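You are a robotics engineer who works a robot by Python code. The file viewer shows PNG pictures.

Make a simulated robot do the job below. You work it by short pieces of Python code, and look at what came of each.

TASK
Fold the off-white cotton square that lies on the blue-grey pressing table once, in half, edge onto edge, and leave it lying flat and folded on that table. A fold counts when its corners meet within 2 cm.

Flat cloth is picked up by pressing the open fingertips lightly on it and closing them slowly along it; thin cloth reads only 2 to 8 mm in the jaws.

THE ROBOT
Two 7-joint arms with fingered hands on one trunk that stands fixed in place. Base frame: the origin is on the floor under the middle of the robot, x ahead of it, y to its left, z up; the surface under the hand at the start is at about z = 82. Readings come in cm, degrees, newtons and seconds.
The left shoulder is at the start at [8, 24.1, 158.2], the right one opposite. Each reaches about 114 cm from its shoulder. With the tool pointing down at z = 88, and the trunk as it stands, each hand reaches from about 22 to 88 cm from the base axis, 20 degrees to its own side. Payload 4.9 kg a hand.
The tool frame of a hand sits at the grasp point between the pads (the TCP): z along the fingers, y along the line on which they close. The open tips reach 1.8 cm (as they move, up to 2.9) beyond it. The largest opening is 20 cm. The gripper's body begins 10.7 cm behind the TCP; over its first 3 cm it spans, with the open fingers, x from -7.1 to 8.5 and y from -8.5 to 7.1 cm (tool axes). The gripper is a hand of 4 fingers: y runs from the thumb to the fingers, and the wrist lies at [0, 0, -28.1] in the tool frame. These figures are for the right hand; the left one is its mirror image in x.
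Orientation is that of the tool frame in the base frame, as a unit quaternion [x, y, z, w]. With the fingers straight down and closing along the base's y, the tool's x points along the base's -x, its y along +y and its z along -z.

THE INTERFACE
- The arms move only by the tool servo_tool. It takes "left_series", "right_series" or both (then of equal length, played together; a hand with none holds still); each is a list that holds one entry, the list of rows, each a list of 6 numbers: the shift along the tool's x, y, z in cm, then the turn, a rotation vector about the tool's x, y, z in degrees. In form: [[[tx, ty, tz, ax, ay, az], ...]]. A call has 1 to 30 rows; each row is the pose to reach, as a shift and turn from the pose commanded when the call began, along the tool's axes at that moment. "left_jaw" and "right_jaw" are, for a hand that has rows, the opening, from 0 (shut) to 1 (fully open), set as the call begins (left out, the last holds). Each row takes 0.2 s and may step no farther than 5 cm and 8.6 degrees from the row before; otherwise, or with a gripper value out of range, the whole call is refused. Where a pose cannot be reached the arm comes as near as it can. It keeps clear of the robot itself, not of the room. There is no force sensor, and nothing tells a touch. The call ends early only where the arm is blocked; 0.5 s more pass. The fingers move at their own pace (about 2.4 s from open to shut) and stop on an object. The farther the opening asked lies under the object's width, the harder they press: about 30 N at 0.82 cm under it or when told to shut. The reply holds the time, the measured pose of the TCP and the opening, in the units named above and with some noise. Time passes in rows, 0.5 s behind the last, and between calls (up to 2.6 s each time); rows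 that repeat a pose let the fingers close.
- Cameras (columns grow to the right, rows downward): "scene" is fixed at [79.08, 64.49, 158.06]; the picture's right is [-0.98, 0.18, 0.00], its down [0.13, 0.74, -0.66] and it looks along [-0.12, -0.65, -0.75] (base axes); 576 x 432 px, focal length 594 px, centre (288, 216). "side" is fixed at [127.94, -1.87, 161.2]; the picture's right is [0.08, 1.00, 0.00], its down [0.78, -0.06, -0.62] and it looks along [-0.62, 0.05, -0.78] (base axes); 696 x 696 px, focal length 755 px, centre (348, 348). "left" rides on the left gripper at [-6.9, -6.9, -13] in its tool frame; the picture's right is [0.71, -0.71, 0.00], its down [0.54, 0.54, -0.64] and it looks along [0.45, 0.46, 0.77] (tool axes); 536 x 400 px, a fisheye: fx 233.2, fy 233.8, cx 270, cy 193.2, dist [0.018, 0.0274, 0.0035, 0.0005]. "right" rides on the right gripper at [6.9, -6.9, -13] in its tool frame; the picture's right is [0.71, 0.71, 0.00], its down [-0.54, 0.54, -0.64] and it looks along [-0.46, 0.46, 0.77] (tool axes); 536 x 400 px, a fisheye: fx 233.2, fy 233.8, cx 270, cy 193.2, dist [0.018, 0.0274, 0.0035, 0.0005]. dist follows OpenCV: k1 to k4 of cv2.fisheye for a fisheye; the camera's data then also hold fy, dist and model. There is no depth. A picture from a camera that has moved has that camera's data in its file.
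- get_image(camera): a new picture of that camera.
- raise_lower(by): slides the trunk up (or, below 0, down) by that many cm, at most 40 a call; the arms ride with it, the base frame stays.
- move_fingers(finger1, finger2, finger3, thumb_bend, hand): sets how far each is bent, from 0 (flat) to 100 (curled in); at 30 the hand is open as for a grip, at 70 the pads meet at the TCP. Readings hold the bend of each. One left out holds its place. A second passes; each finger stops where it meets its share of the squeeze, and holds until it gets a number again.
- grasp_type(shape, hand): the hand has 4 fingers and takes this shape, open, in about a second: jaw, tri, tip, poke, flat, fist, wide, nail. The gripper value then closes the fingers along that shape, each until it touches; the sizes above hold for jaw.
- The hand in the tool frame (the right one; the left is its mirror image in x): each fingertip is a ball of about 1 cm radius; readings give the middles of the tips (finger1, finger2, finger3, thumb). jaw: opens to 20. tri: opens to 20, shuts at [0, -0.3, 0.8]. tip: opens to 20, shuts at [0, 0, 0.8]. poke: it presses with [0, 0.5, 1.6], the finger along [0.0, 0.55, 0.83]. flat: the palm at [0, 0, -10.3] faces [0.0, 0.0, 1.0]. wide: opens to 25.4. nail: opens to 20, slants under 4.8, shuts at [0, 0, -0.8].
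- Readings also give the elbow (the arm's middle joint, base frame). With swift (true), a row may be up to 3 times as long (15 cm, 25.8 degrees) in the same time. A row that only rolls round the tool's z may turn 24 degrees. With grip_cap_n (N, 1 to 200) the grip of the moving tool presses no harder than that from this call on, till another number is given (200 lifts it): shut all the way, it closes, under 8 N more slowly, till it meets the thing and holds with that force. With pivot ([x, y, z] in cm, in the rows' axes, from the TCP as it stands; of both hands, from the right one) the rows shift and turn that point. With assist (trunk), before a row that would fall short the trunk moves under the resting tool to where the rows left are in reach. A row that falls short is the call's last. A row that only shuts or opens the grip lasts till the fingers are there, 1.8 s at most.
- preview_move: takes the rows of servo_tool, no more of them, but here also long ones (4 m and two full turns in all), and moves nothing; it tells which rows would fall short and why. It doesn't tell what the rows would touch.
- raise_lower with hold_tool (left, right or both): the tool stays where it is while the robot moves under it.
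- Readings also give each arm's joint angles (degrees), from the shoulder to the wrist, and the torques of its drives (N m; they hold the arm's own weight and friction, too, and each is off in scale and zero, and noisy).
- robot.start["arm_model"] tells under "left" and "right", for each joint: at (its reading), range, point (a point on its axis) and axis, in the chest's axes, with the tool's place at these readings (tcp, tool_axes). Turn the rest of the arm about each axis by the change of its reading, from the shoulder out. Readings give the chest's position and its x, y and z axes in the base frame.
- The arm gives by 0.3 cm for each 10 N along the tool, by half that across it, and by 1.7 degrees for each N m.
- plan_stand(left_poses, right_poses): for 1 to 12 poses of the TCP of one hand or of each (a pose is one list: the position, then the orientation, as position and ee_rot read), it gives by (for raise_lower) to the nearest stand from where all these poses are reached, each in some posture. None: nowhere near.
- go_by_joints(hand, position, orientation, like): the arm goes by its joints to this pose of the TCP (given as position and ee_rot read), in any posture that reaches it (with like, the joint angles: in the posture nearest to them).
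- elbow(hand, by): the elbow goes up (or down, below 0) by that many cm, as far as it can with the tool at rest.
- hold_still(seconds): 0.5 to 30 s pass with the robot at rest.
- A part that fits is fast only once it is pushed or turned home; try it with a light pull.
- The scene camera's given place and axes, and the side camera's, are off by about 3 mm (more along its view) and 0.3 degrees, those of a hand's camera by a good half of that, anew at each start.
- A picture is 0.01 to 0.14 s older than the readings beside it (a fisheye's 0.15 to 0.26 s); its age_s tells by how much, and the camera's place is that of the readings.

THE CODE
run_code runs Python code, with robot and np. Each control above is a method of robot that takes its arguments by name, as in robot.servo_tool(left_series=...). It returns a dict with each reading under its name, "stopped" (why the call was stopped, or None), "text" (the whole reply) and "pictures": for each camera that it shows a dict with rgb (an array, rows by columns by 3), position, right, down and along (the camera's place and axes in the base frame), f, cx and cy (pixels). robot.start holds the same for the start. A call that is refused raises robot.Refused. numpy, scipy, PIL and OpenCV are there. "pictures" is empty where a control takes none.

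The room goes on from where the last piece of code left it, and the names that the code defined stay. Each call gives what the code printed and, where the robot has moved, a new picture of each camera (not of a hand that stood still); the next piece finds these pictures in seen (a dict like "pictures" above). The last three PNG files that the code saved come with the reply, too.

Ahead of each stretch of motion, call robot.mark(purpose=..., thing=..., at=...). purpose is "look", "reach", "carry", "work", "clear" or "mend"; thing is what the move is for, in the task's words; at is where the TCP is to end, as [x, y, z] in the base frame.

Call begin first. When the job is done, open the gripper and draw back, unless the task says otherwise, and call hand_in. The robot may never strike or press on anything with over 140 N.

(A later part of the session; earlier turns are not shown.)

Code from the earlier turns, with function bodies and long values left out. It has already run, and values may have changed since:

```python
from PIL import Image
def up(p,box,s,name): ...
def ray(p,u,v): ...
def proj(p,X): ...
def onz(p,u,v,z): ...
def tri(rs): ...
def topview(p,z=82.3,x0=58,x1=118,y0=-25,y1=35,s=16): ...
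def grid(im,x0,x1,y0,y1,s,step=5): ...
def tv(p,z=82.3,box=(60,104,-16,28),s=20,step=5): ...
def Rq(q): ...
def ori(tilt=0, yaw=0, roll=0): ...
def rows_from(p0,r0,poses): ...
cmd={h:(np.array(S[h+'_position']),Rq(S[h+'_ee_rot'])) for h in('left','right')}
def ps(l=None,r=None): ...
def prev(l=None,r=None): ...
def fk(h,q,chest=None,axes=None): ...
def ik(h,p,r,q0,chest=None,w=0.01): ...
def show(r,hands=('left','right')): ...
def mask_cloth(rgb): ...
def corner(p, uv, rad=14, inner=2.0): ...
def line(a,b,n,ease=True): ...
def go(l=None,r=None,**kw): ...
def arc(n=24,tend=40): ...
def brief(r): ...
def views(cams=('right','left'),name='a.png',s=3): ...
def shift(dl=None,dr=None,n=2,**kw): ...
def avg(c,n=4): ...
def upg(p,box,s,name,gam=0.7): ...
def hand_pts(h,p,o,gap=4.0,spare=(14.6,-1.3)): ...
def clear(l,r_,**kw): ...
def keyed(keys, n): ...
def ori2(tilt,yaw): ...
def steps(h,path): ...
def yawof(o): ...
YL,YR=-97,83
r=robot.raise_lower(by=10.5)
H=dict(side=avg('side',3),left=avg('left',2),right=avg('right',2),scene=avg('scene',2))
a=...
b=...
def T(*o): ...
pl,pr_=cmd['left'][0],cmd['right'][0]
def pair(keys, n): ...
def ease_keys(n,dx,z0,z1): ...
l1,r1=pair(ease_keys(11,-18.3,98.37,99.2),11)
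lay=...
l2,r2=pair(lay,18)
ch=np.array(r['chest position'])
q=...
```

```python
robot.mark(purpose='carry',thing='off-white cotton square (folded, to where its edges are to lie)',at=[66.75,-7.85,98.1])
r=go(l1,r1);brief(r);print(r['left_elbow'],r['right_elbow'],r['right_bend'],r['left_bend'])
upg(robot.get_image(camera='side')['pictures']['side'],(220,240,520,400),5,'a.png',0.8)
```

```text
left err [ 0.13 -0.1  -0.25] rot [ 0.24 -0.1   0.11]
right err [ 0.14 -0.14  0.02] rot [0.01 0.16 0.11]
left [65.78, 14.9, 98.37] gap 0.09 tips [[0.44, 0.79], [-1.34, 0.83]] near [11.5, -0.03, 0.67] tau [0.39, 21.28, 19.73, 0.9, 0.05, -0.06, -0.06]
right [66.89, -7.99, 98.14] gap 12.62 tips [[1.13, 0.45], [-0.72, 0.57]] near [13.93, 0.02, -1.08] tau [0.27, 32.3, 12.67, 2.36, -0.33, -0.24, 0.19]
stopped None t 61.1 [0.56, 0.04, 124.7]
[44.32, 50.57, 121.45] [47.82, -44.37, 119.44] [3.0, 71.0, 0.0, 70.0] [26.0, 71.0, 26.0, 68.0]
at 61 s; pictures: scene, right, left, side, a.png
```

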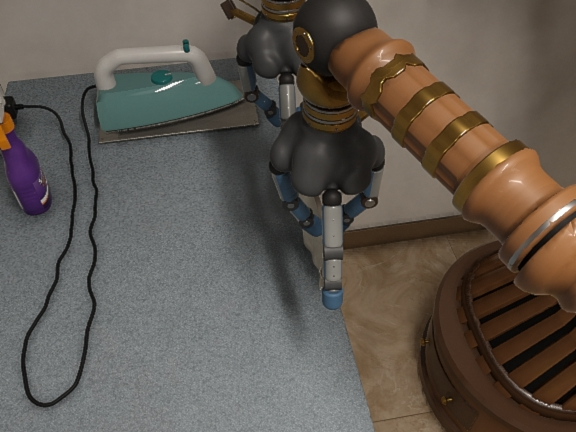

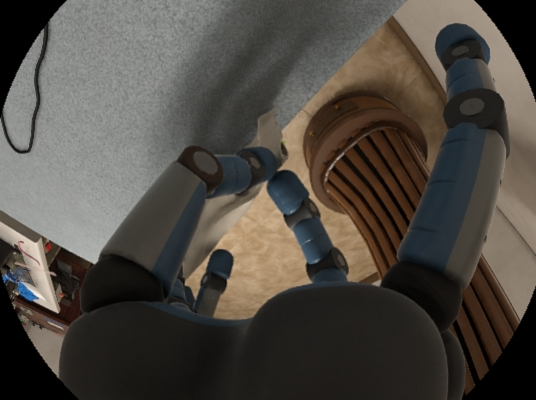

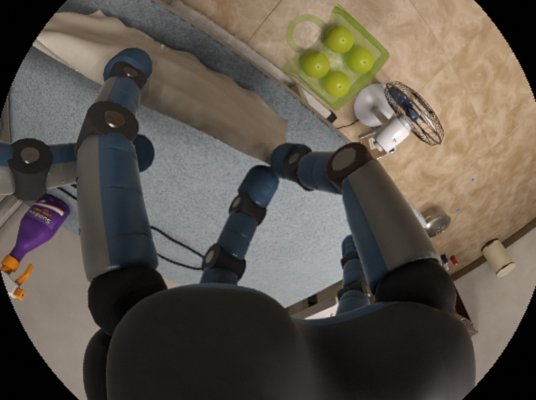

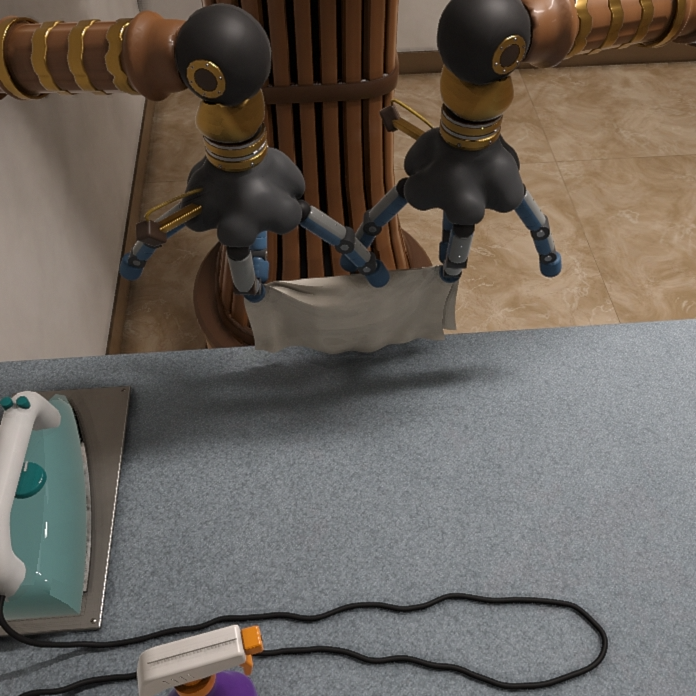

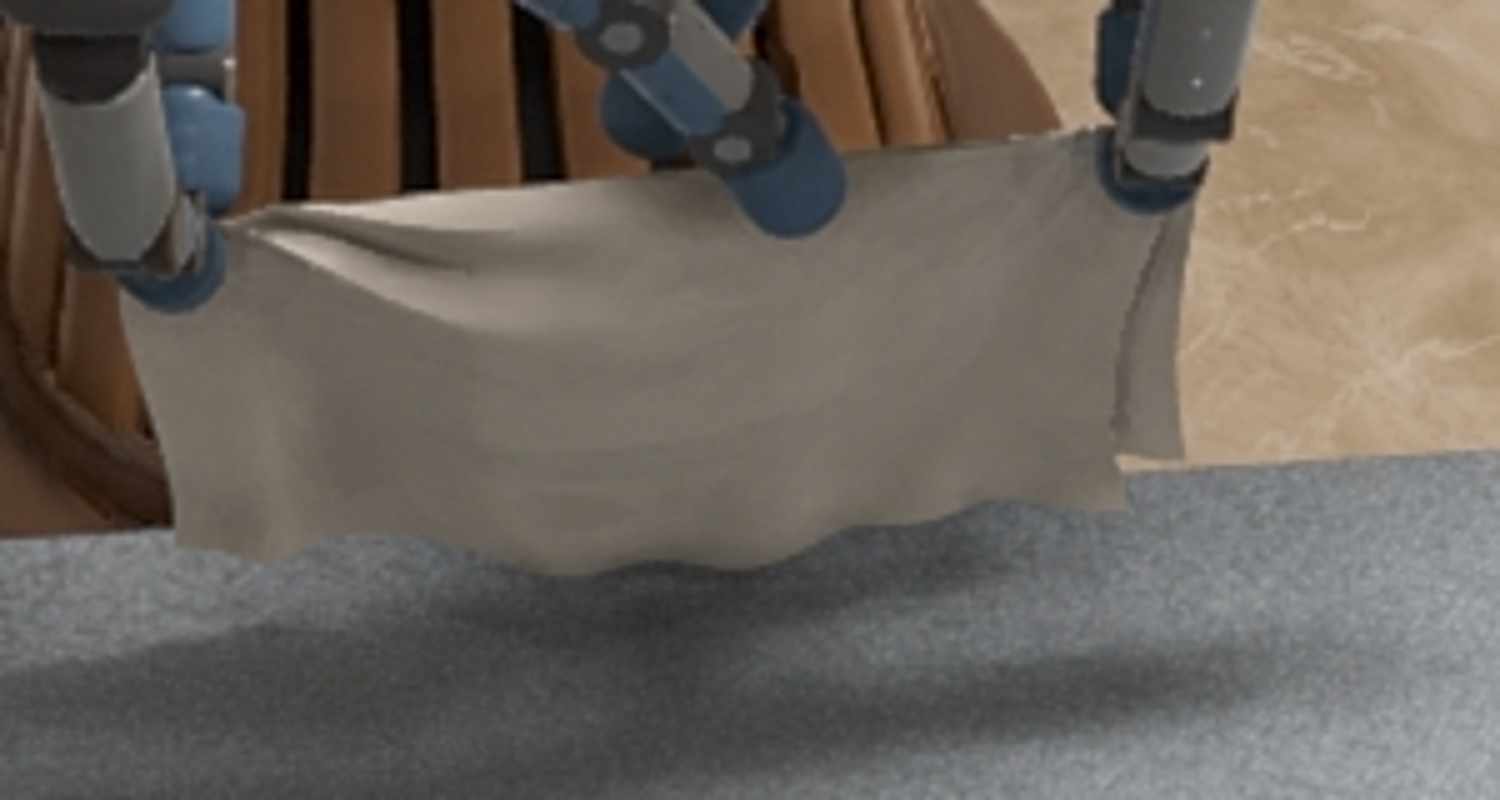

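```python
robot.mark(purpose='work',thing='off-white cotton square (lay it down folded)',at=[84.05,-7.85,84.35])
r=go(l2,r2);brief(r)
def tops(z=82.4,bx=(62,92,-14,22),s=24,name='a.png'):
    global G
    G={c:robot.get_image(camera=c)['pictures'][c] for c in('side','scene','right','left')}
    t=lambda c:tv(G[c],z,bx,s,2)
    Image.fromarray(np.vstack([np.hstack([t('side'),t('scene')]),np.hstack([t('right'),t('left')])])).save(name)
tops()
```

```text
left err [ 0.13  0.04 -0.25] rot [-0.07  0.2  -0.  ]
right err [ 0.1  -0.11  0.11] rot [-0.23 -0.11  0.18]
left [83.08, 15.04, 84.6] gap 0.1 tips [[0.44, 0.79], [-1.34, 0.83]] near [11.5, -0.03, 0.67] tau [0.38, 28.91, 13.4, 3.39, 0.27, -0.32, -0.01]
right [84.15, -7.96, 84.46] gap 12.62 tips [[1.1, 0.51], [-0.72, 0.57]] near [13.93, 0.02, -1.08] tau [0.39, 43.6, 6.34, 3.13, -0.26, -0.32, 0.14]
stopped None t 66.3 [0.68, 0.1, 125.44]
at 66 s; pictures: scene, right, left, side, a.png
```

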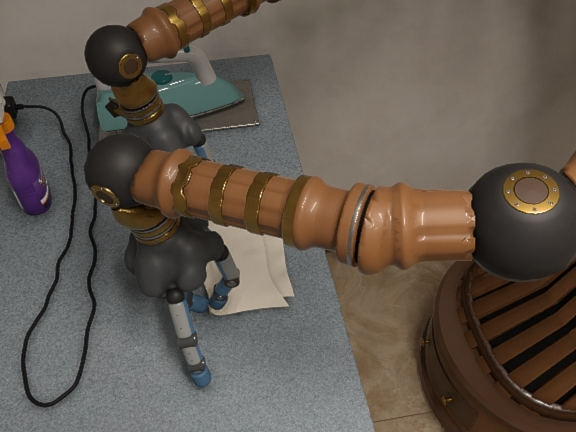

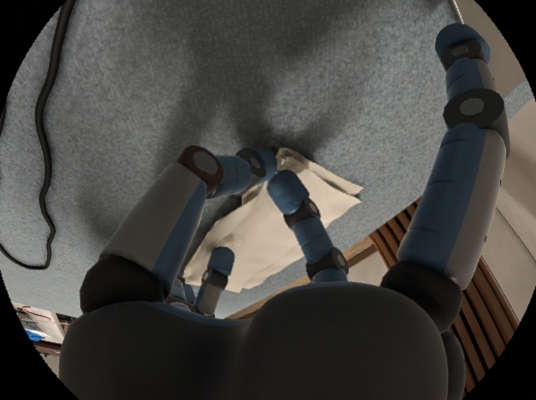

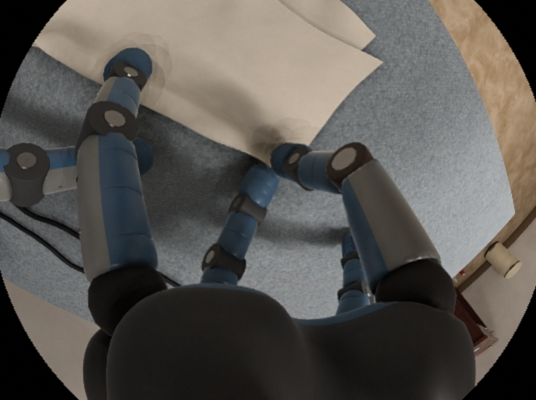

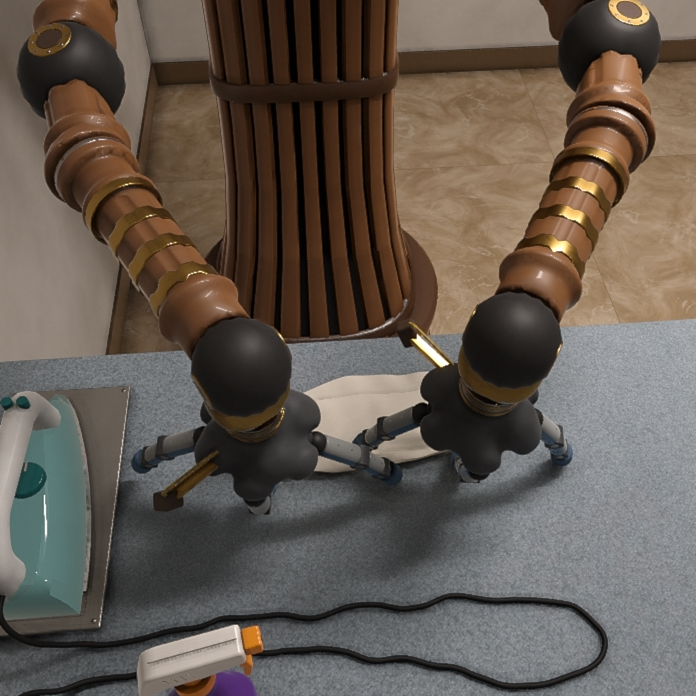

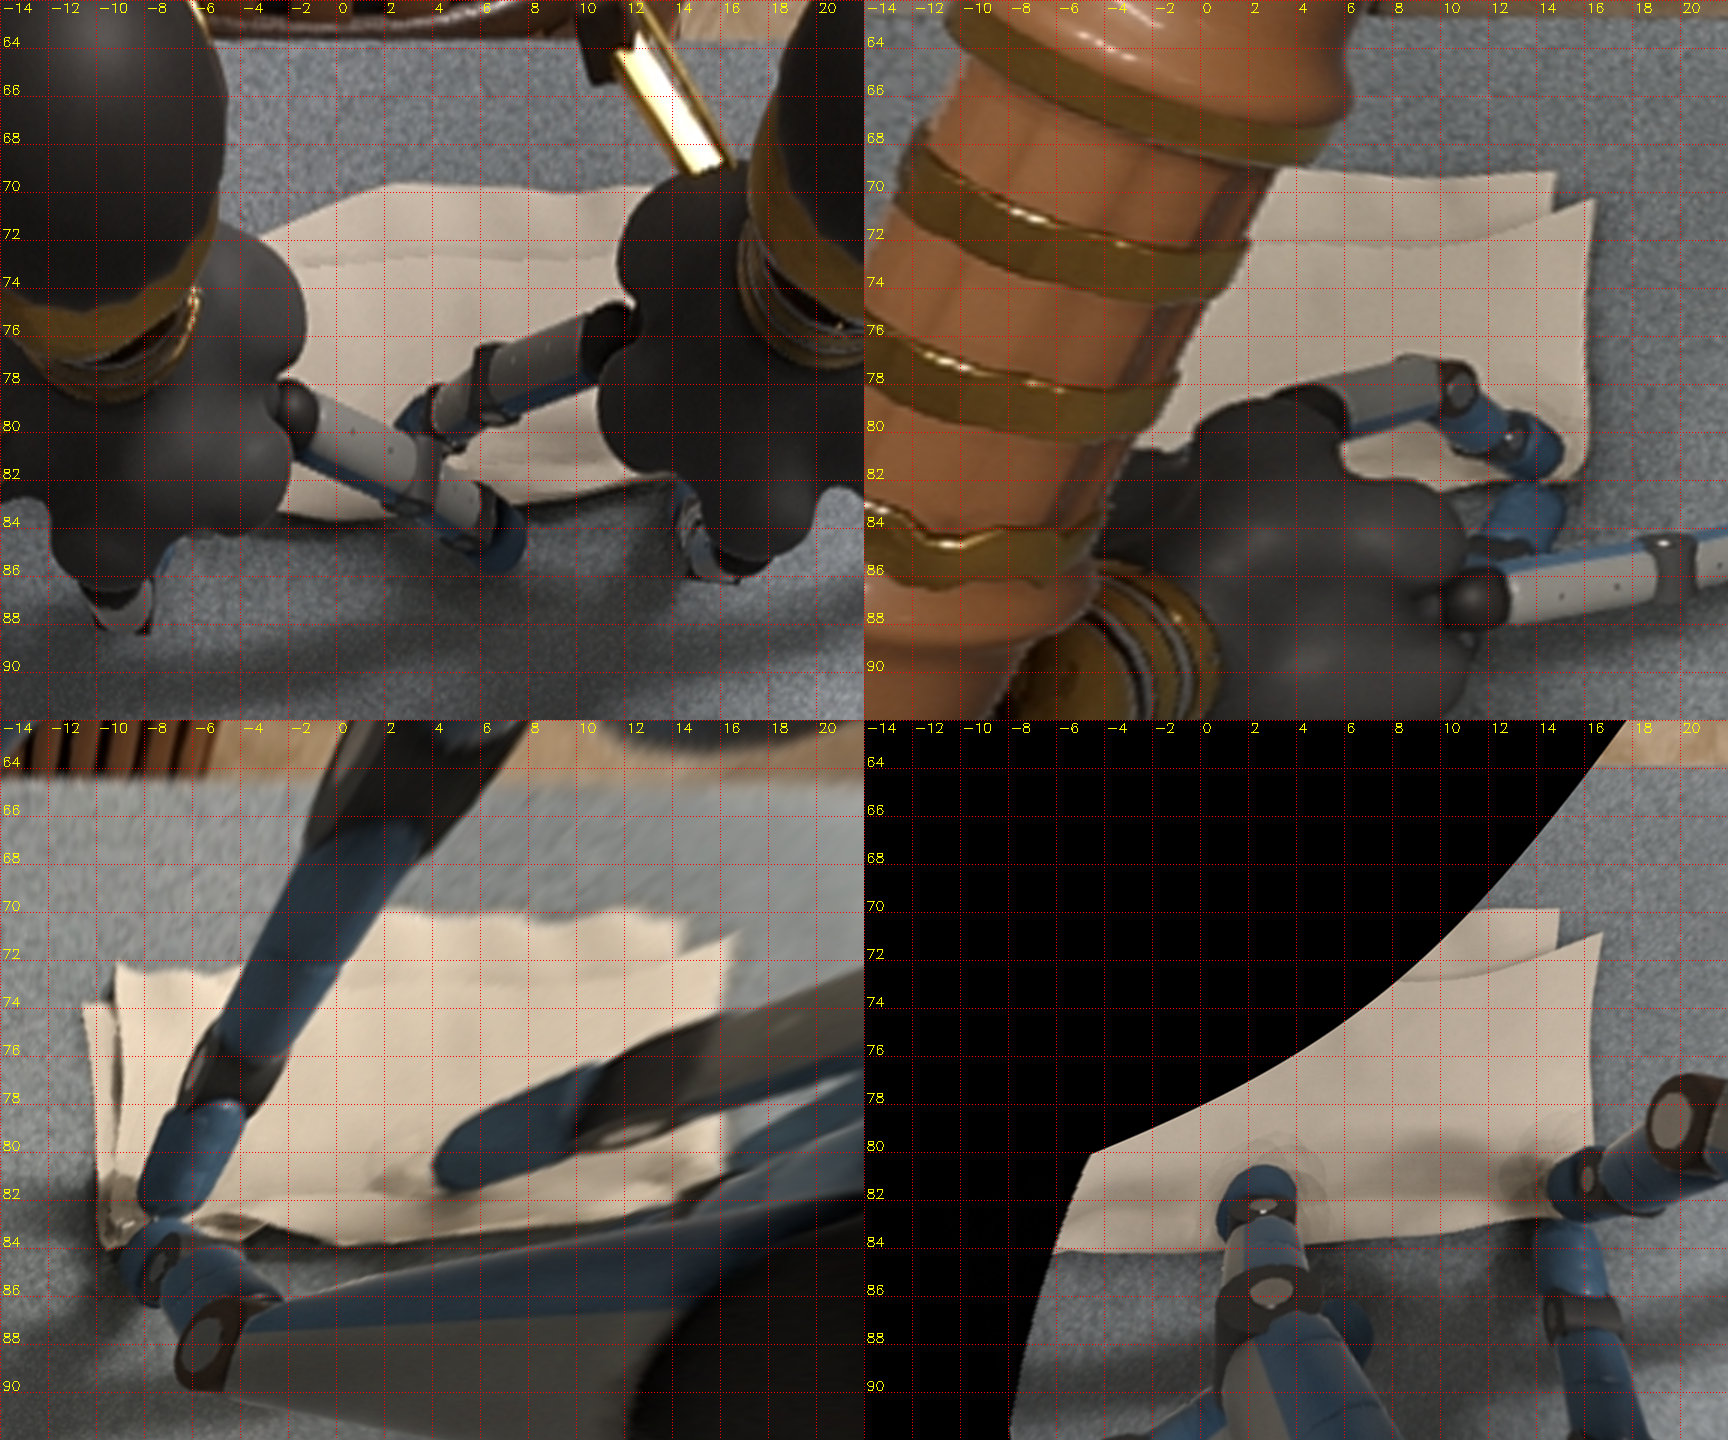

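```python
robot.mark(purpose='clear',thing='off-white cotton square (let go of the fold)',at=[83,20,90])
r=robot.move_fingers(finger2=62,thumb_bend=62,hand='right')
print(r['right_bend'],r['right_fingertips'])
pl,pr_=cmd['left'][0],cmd['right'][0]
l=keyed([(0,*pl,-12,YL),(3,pl[0],pl[1],pl[2]+0.3,-12,YL),(6,pl[0]-0.2,pl[1]+1,pl[2]+2.5,-8,YL),(10,82,20,90,0,YL)],10)
rr=keyed([(0,*pr_,-12,YR),(3,pr_[0],pr_[1],pr_[2]+0.6,-11,YR),(7,84.1,-7.6,86,-3,YR),(10,84.1,-7.5,86.2,1,YR)],10)
print(clear(l,rr).T)
assert clear(l,rr)[:,0].min()>1 and prev(l,rr).startswith('every')
r=go(l,rr,left_jaw=0.18);brief(r);print(r['right_bend'],r['left_bend'])
tops()
```

```text
[3.0, 69.0, 0.0, 66.0] [[13.93, 0.02, -1.08], [-0.02, 1.59, 0.35], [-13.96, 0.02, -1.03], [0.02, -1.77, 0.54]]
[[ 1.42  1.37  1.32  1.37  1.56  1.7   1.89  2.17  2.5   3.  ]
 [82.34 82.44 82.6  83.12 84.07 84.99 85.77 86.54 87.3  88.05]
 [81.99 82.2  82.45 82.78 83.2  83.61 83.9  84.07 84.21 84.2 ]]
left err [ 0.    0.02 -0.45] rot [-0.24  0.1  -0.13]
right err [-0.05 -0.07  0.17] rot [0.05 0.43 0.11]
left [82.0, 20.02, 89.55] gap 3.64 tips [[2.82, 0.85], [-2.85, 0.81]] near [14.64, 0.01, -1.3] tau [0.75, 26.56, 18.09, 3.46, 0.12, -0.1, 0.01]
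right [84.05, -7.57, 86.37] gap 12.93 tips [[2.92, 0.83], [-2.99, 0.82]] near [13.93, 0.02, -1.08] tau [0.1, 41.03, 11.02, 4.4, -0.32, -0.24, 0.03]
stopped None t 70.3 [0.73, 0.16, 125.38]
[3.0, 62.0, 0.0, 62.0] [0.0, 63.0, 0.0, 63.0]
at 70 s; pictures: scene, right, left, side, a.png
```

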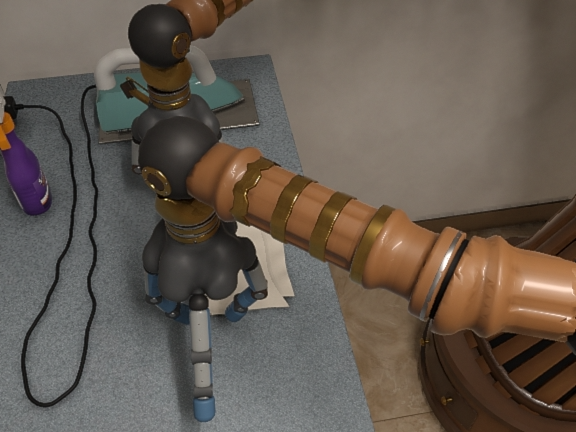

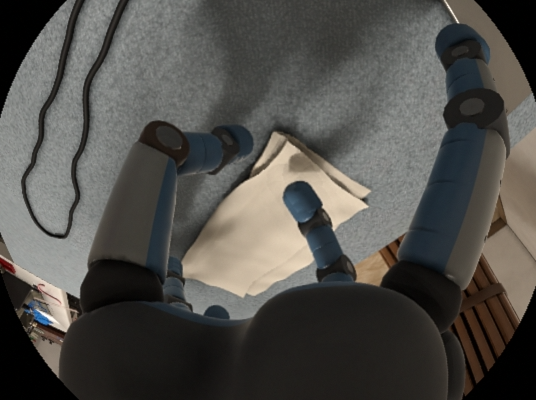

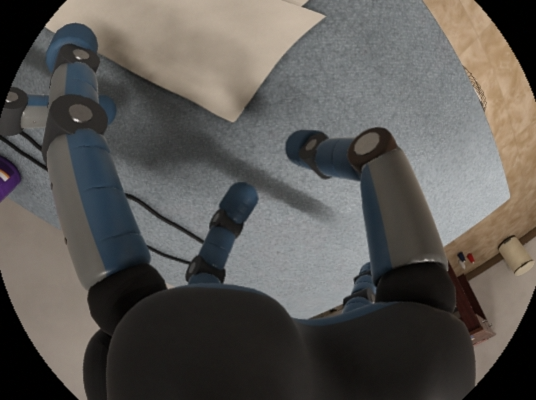

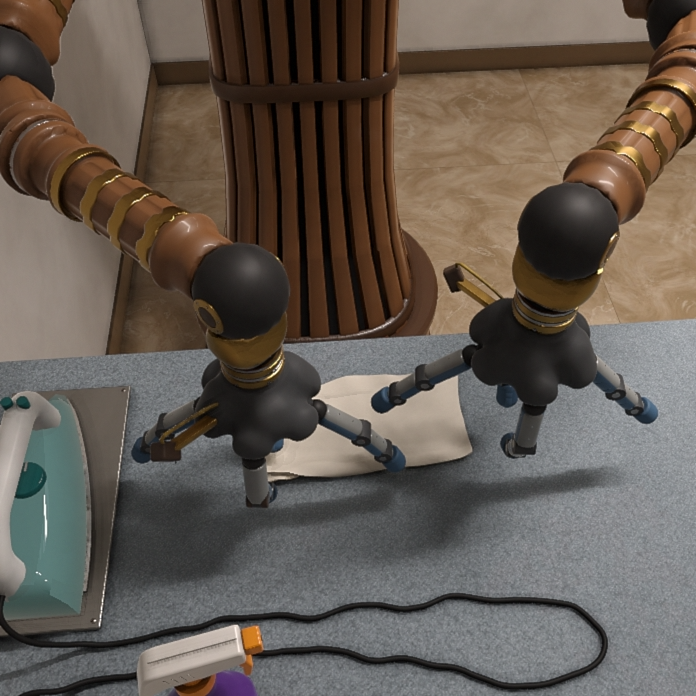

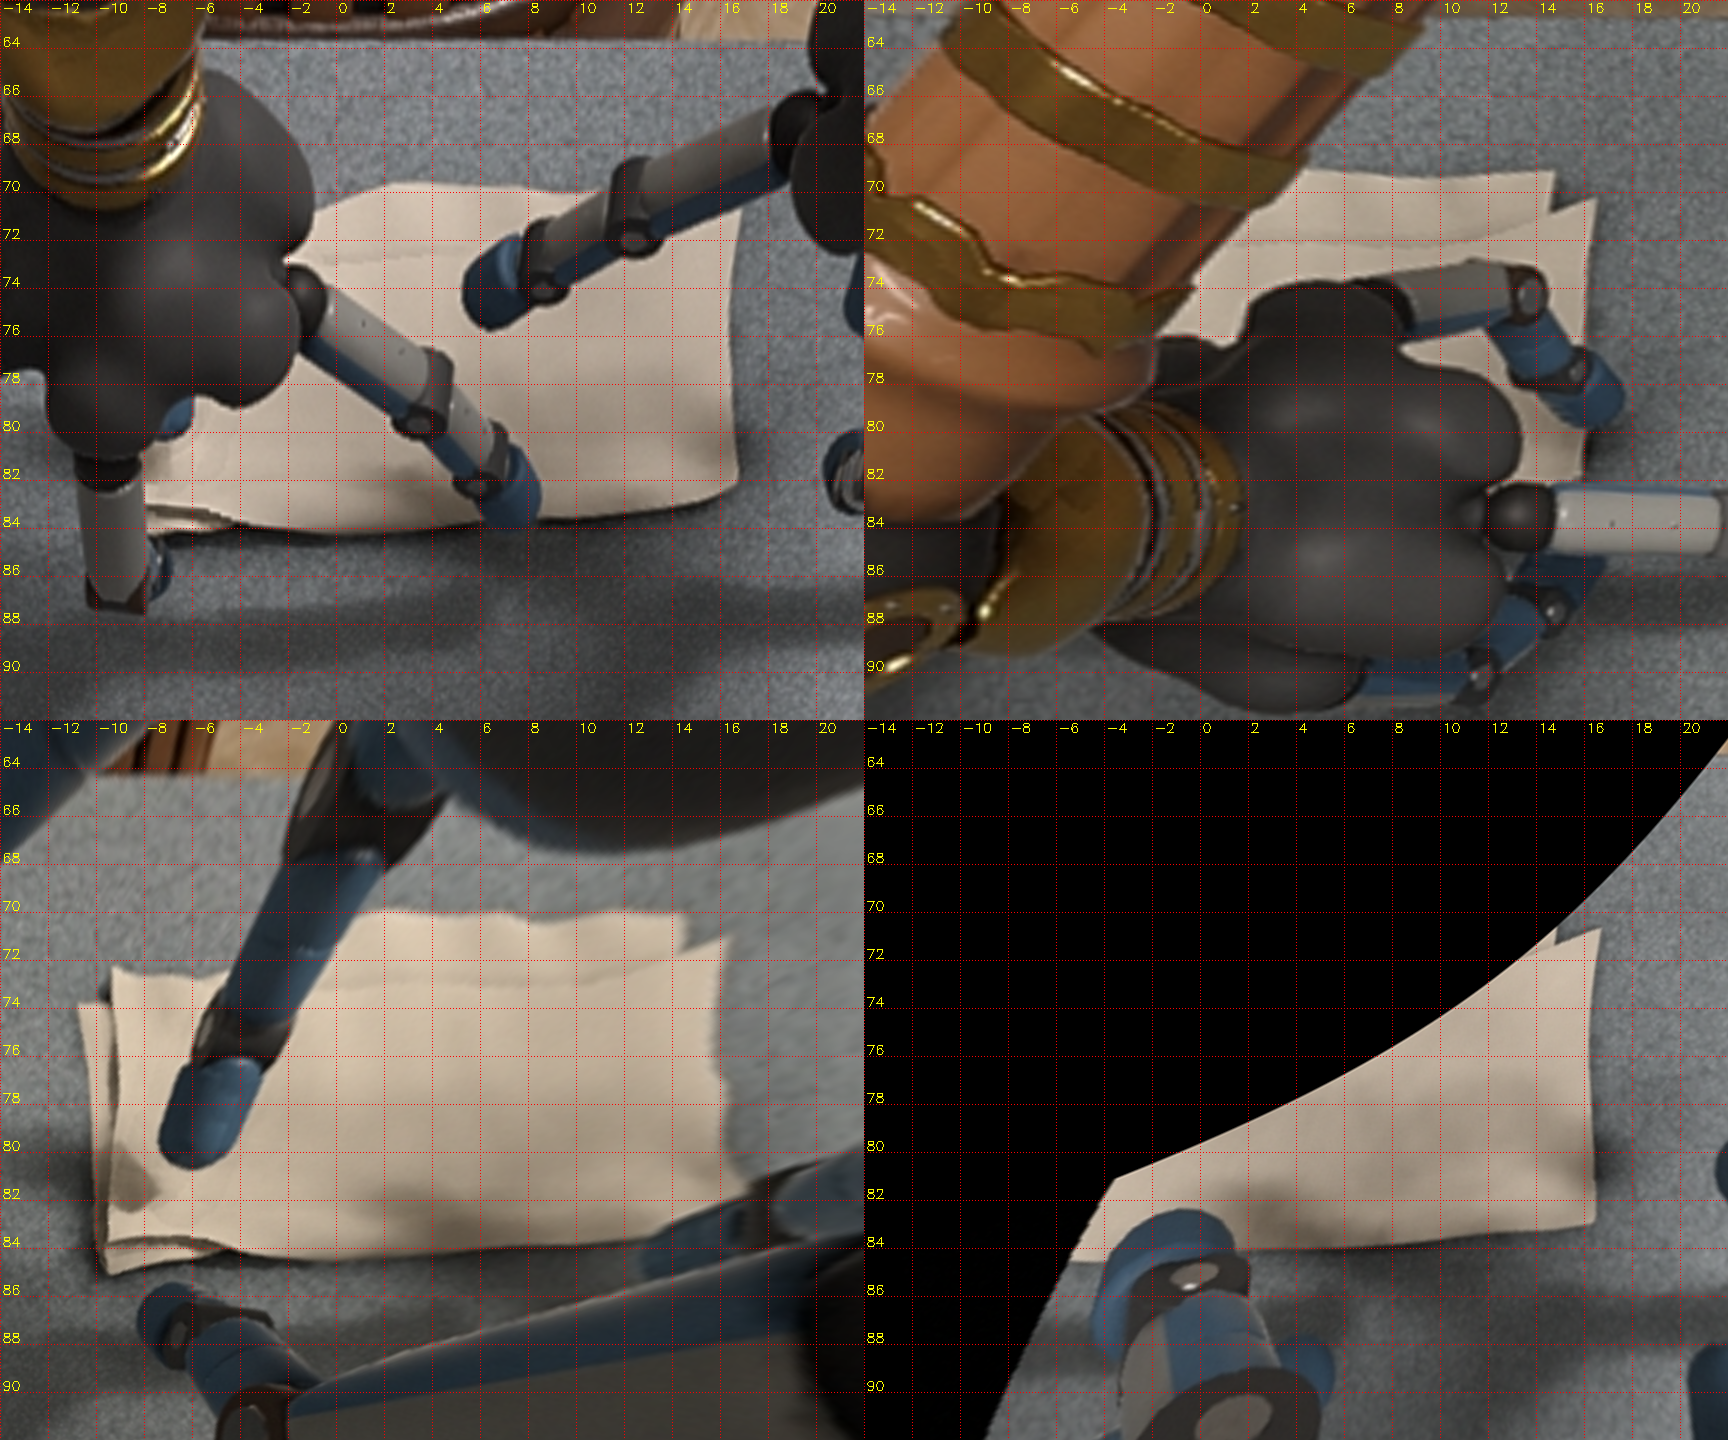

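```python
pr=avg('right',3);upg(pr,(230,110,390,230),9,'a.png',0.8)
sd=avg('side',3);upg(sd,(255,440,345,500),14,'b.png',0.9)
R6=pr
```

```text
at 70 s; pictures: a.png, b.png
```

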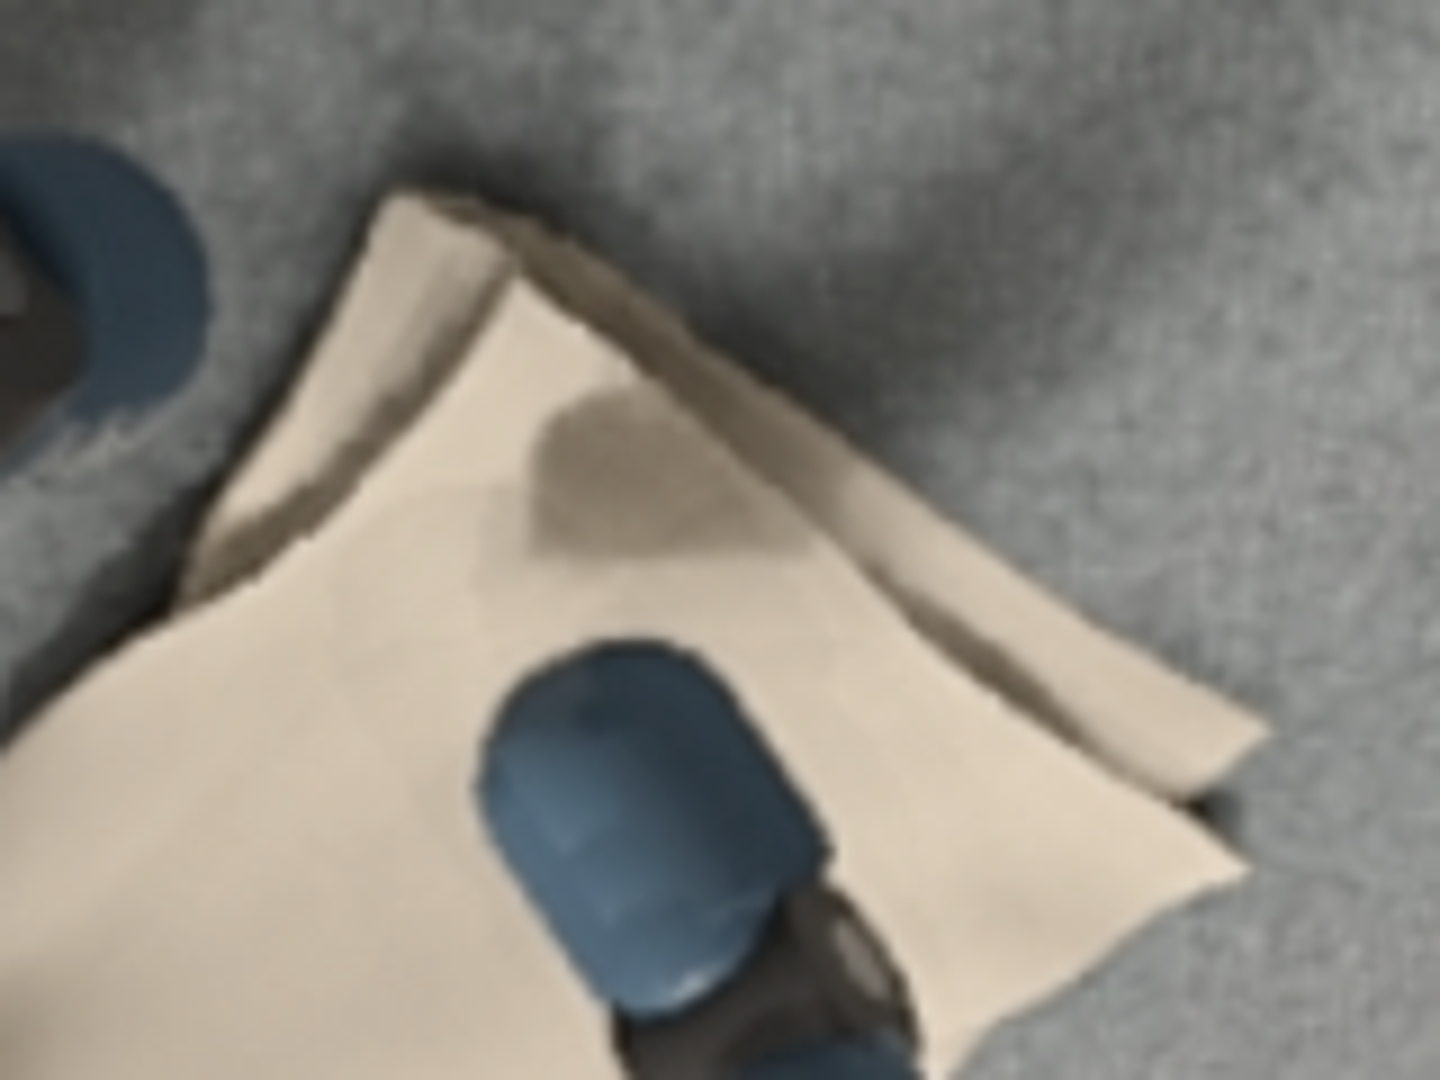

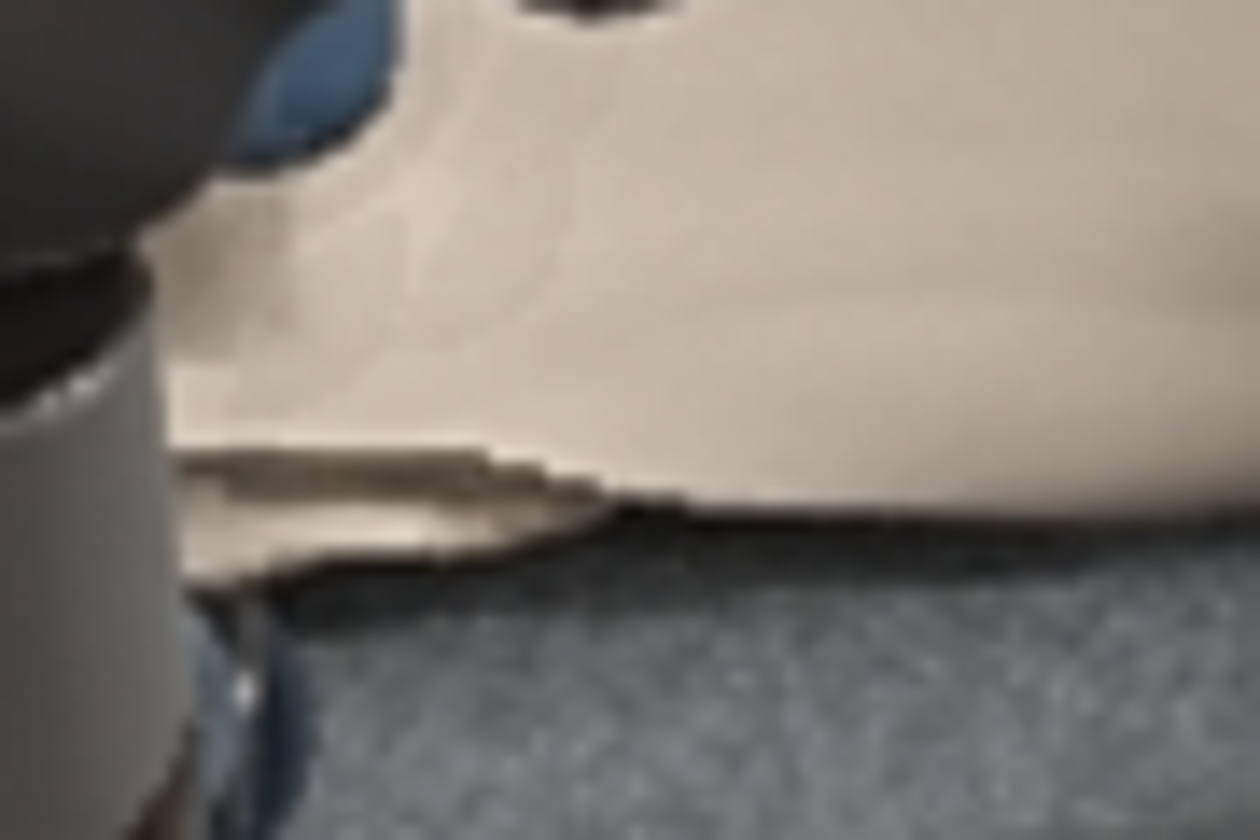

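```python
robot.mark(purpose='work',thing='off-white cotton square (draw the top layer so the corners meet)',at=[85.4,-7.6,84.1])
r=go(None,line(cmd['right'],(np.array([83.65,-7.5,84.0]),ori2(2,YR)),6));brief(r)
def rcorners(A0,D0,name='a.png'):
    p=avg('right',2)
    upg(p,(230,100,410,240),8,name,0.8)
    Image.fromarray(tv(p,82.3,(66,90,-14,20),36,2)).save('b.png')
    return p
p=rcorners(None,None)
```

```text
left err [-0.01  0.04 -0.4 ] rot [-0.24  0.1  -0.13]
right err [ 0.06 -0.19  0.2 ] rot [ 0.04  0.05 -0.06]
left [81.99, 20.04, 89.6] gap 3.64 tips [[2.82, 0.85], [-2.85, 0.81]] near [14.64, 0.01, -1.3] tau [-0.13, 26.3, 17.85, 3.02, 0.01, -0.02, -0.03]
right [83.71, -7.69, 84.2] gap 12.93 tips [[2.97, 0.83], [-2.99, 0.82]] near [13.93, 0.02, -1.08] tau [1.35, 37.94, 9.6, 2.75, -0.62, 0.13, 0.05]
stopped None t 72.4 [0.81, 0.11, 124.99]
at 72 s; pictures: scene, right, side, a.png, b.png
```

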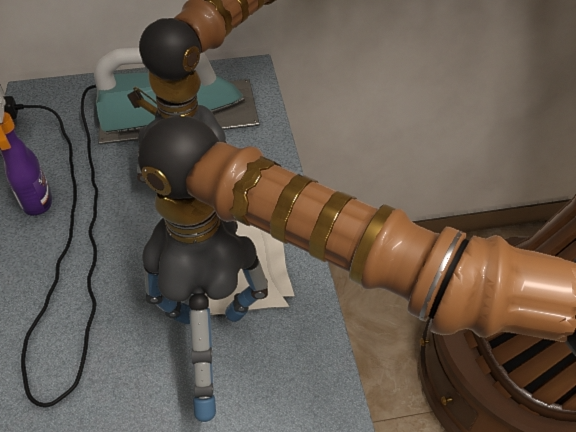

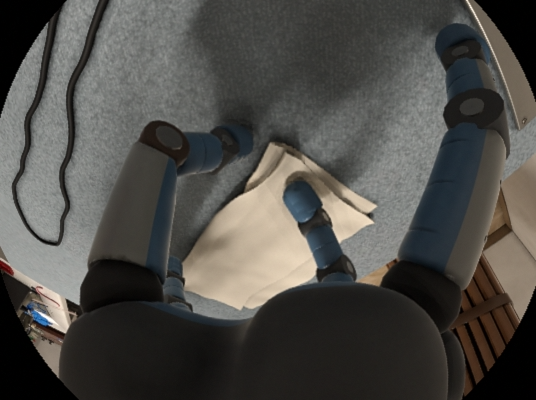

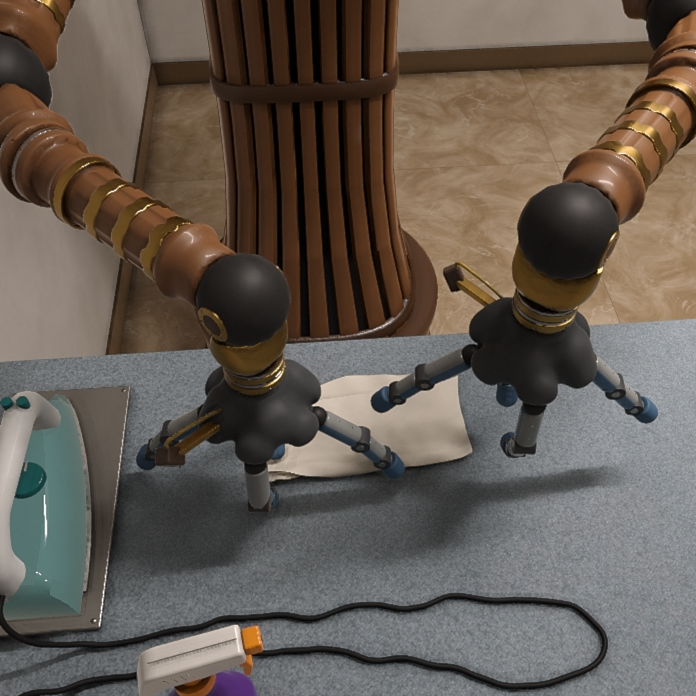

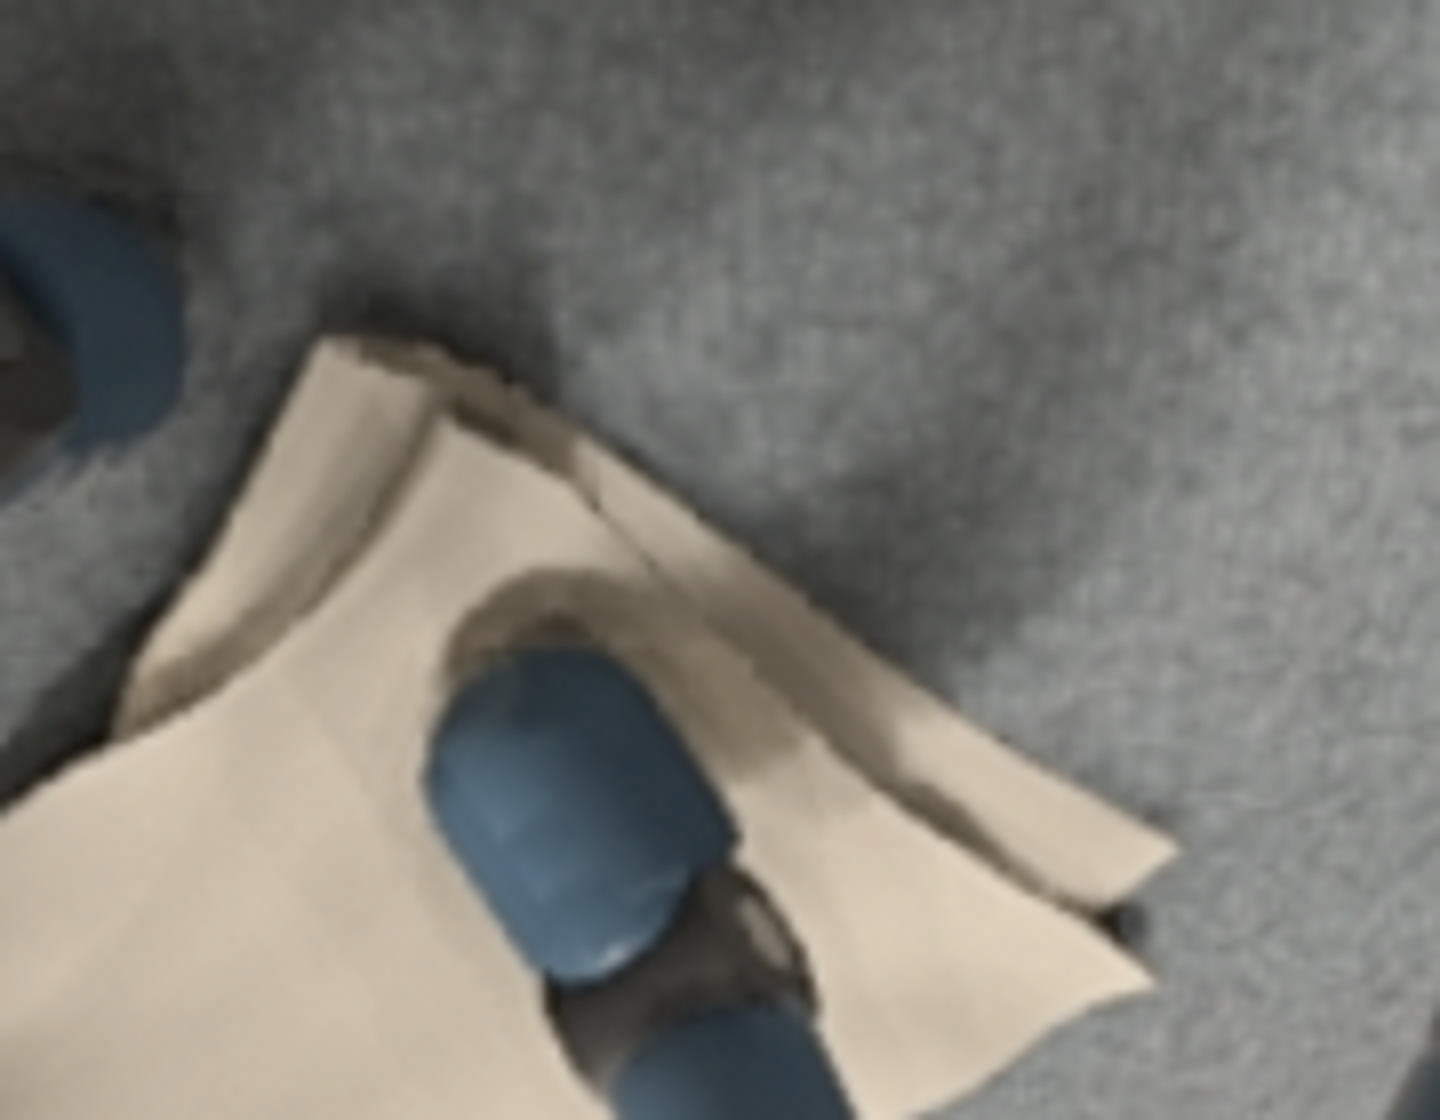

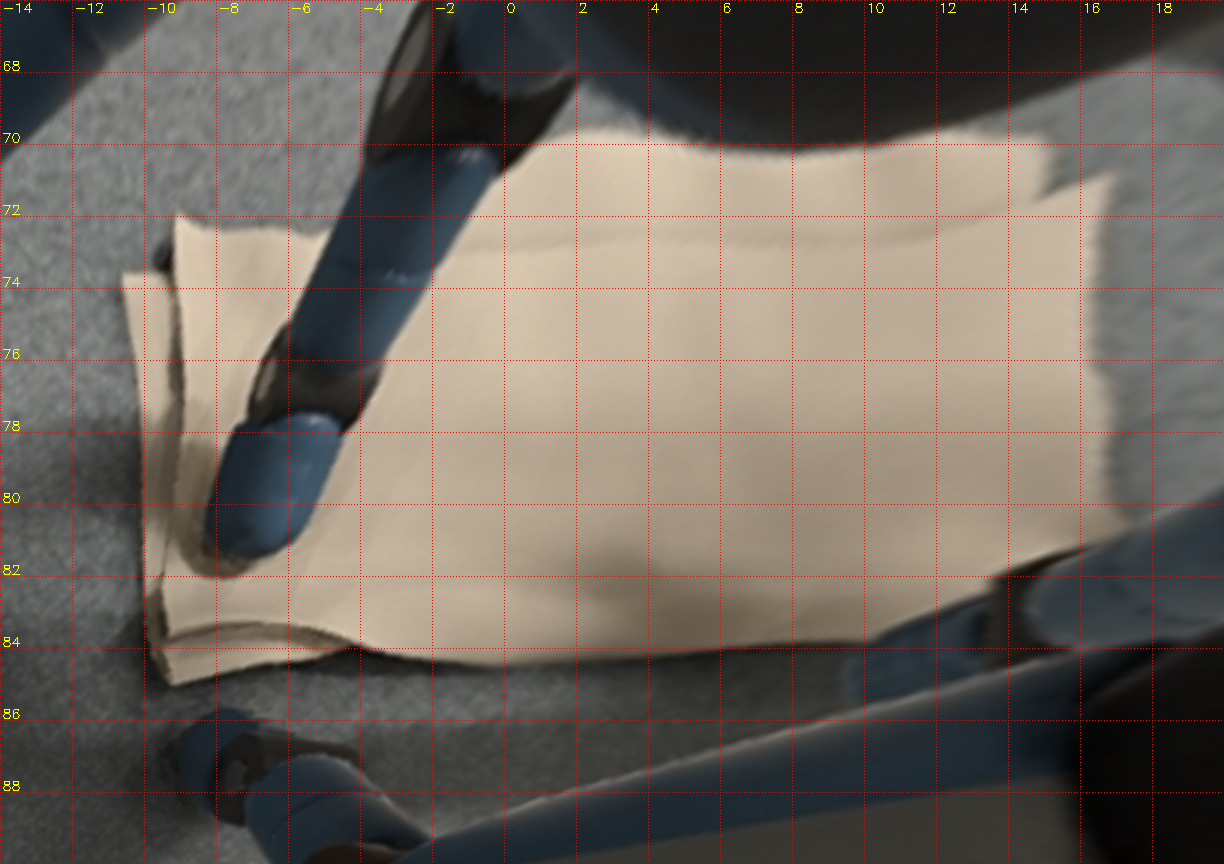

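```python
r=shift(None,[1.1,0,0],n=5);brief(r)
p=rcorners(None,None)
```

```text
left err [ 0.    0.05 -0.42] rot [-0.24  0.1  -0.13]
right err [-0.06 -0.16  0.12] rot [0.21 0.2  0.03]
left [82.0, 20.05, 89.58] gap 3.64 tips [[2.82, 0.85], [-2.85, 0.81]] near [14.64, 0.01, -1.3] tau [0.33, 26.61, 17.97, 3.27, 0.04, -0.02, -0.02]
right [84.69, -7.66, 84.12] gap 12.93 tips [[3.02, 0.82], [-2.99, 0.82]] near [13.93, 0.02, -1.08] tau [0.79, 38.39, 9.85, 2.81, -0.69, 0.43, 0.12]
stopped None t 73.5 [0.82, 0.12, 124.99]
at 74 s; pictures: scene, right, side, a.png, b.png
```

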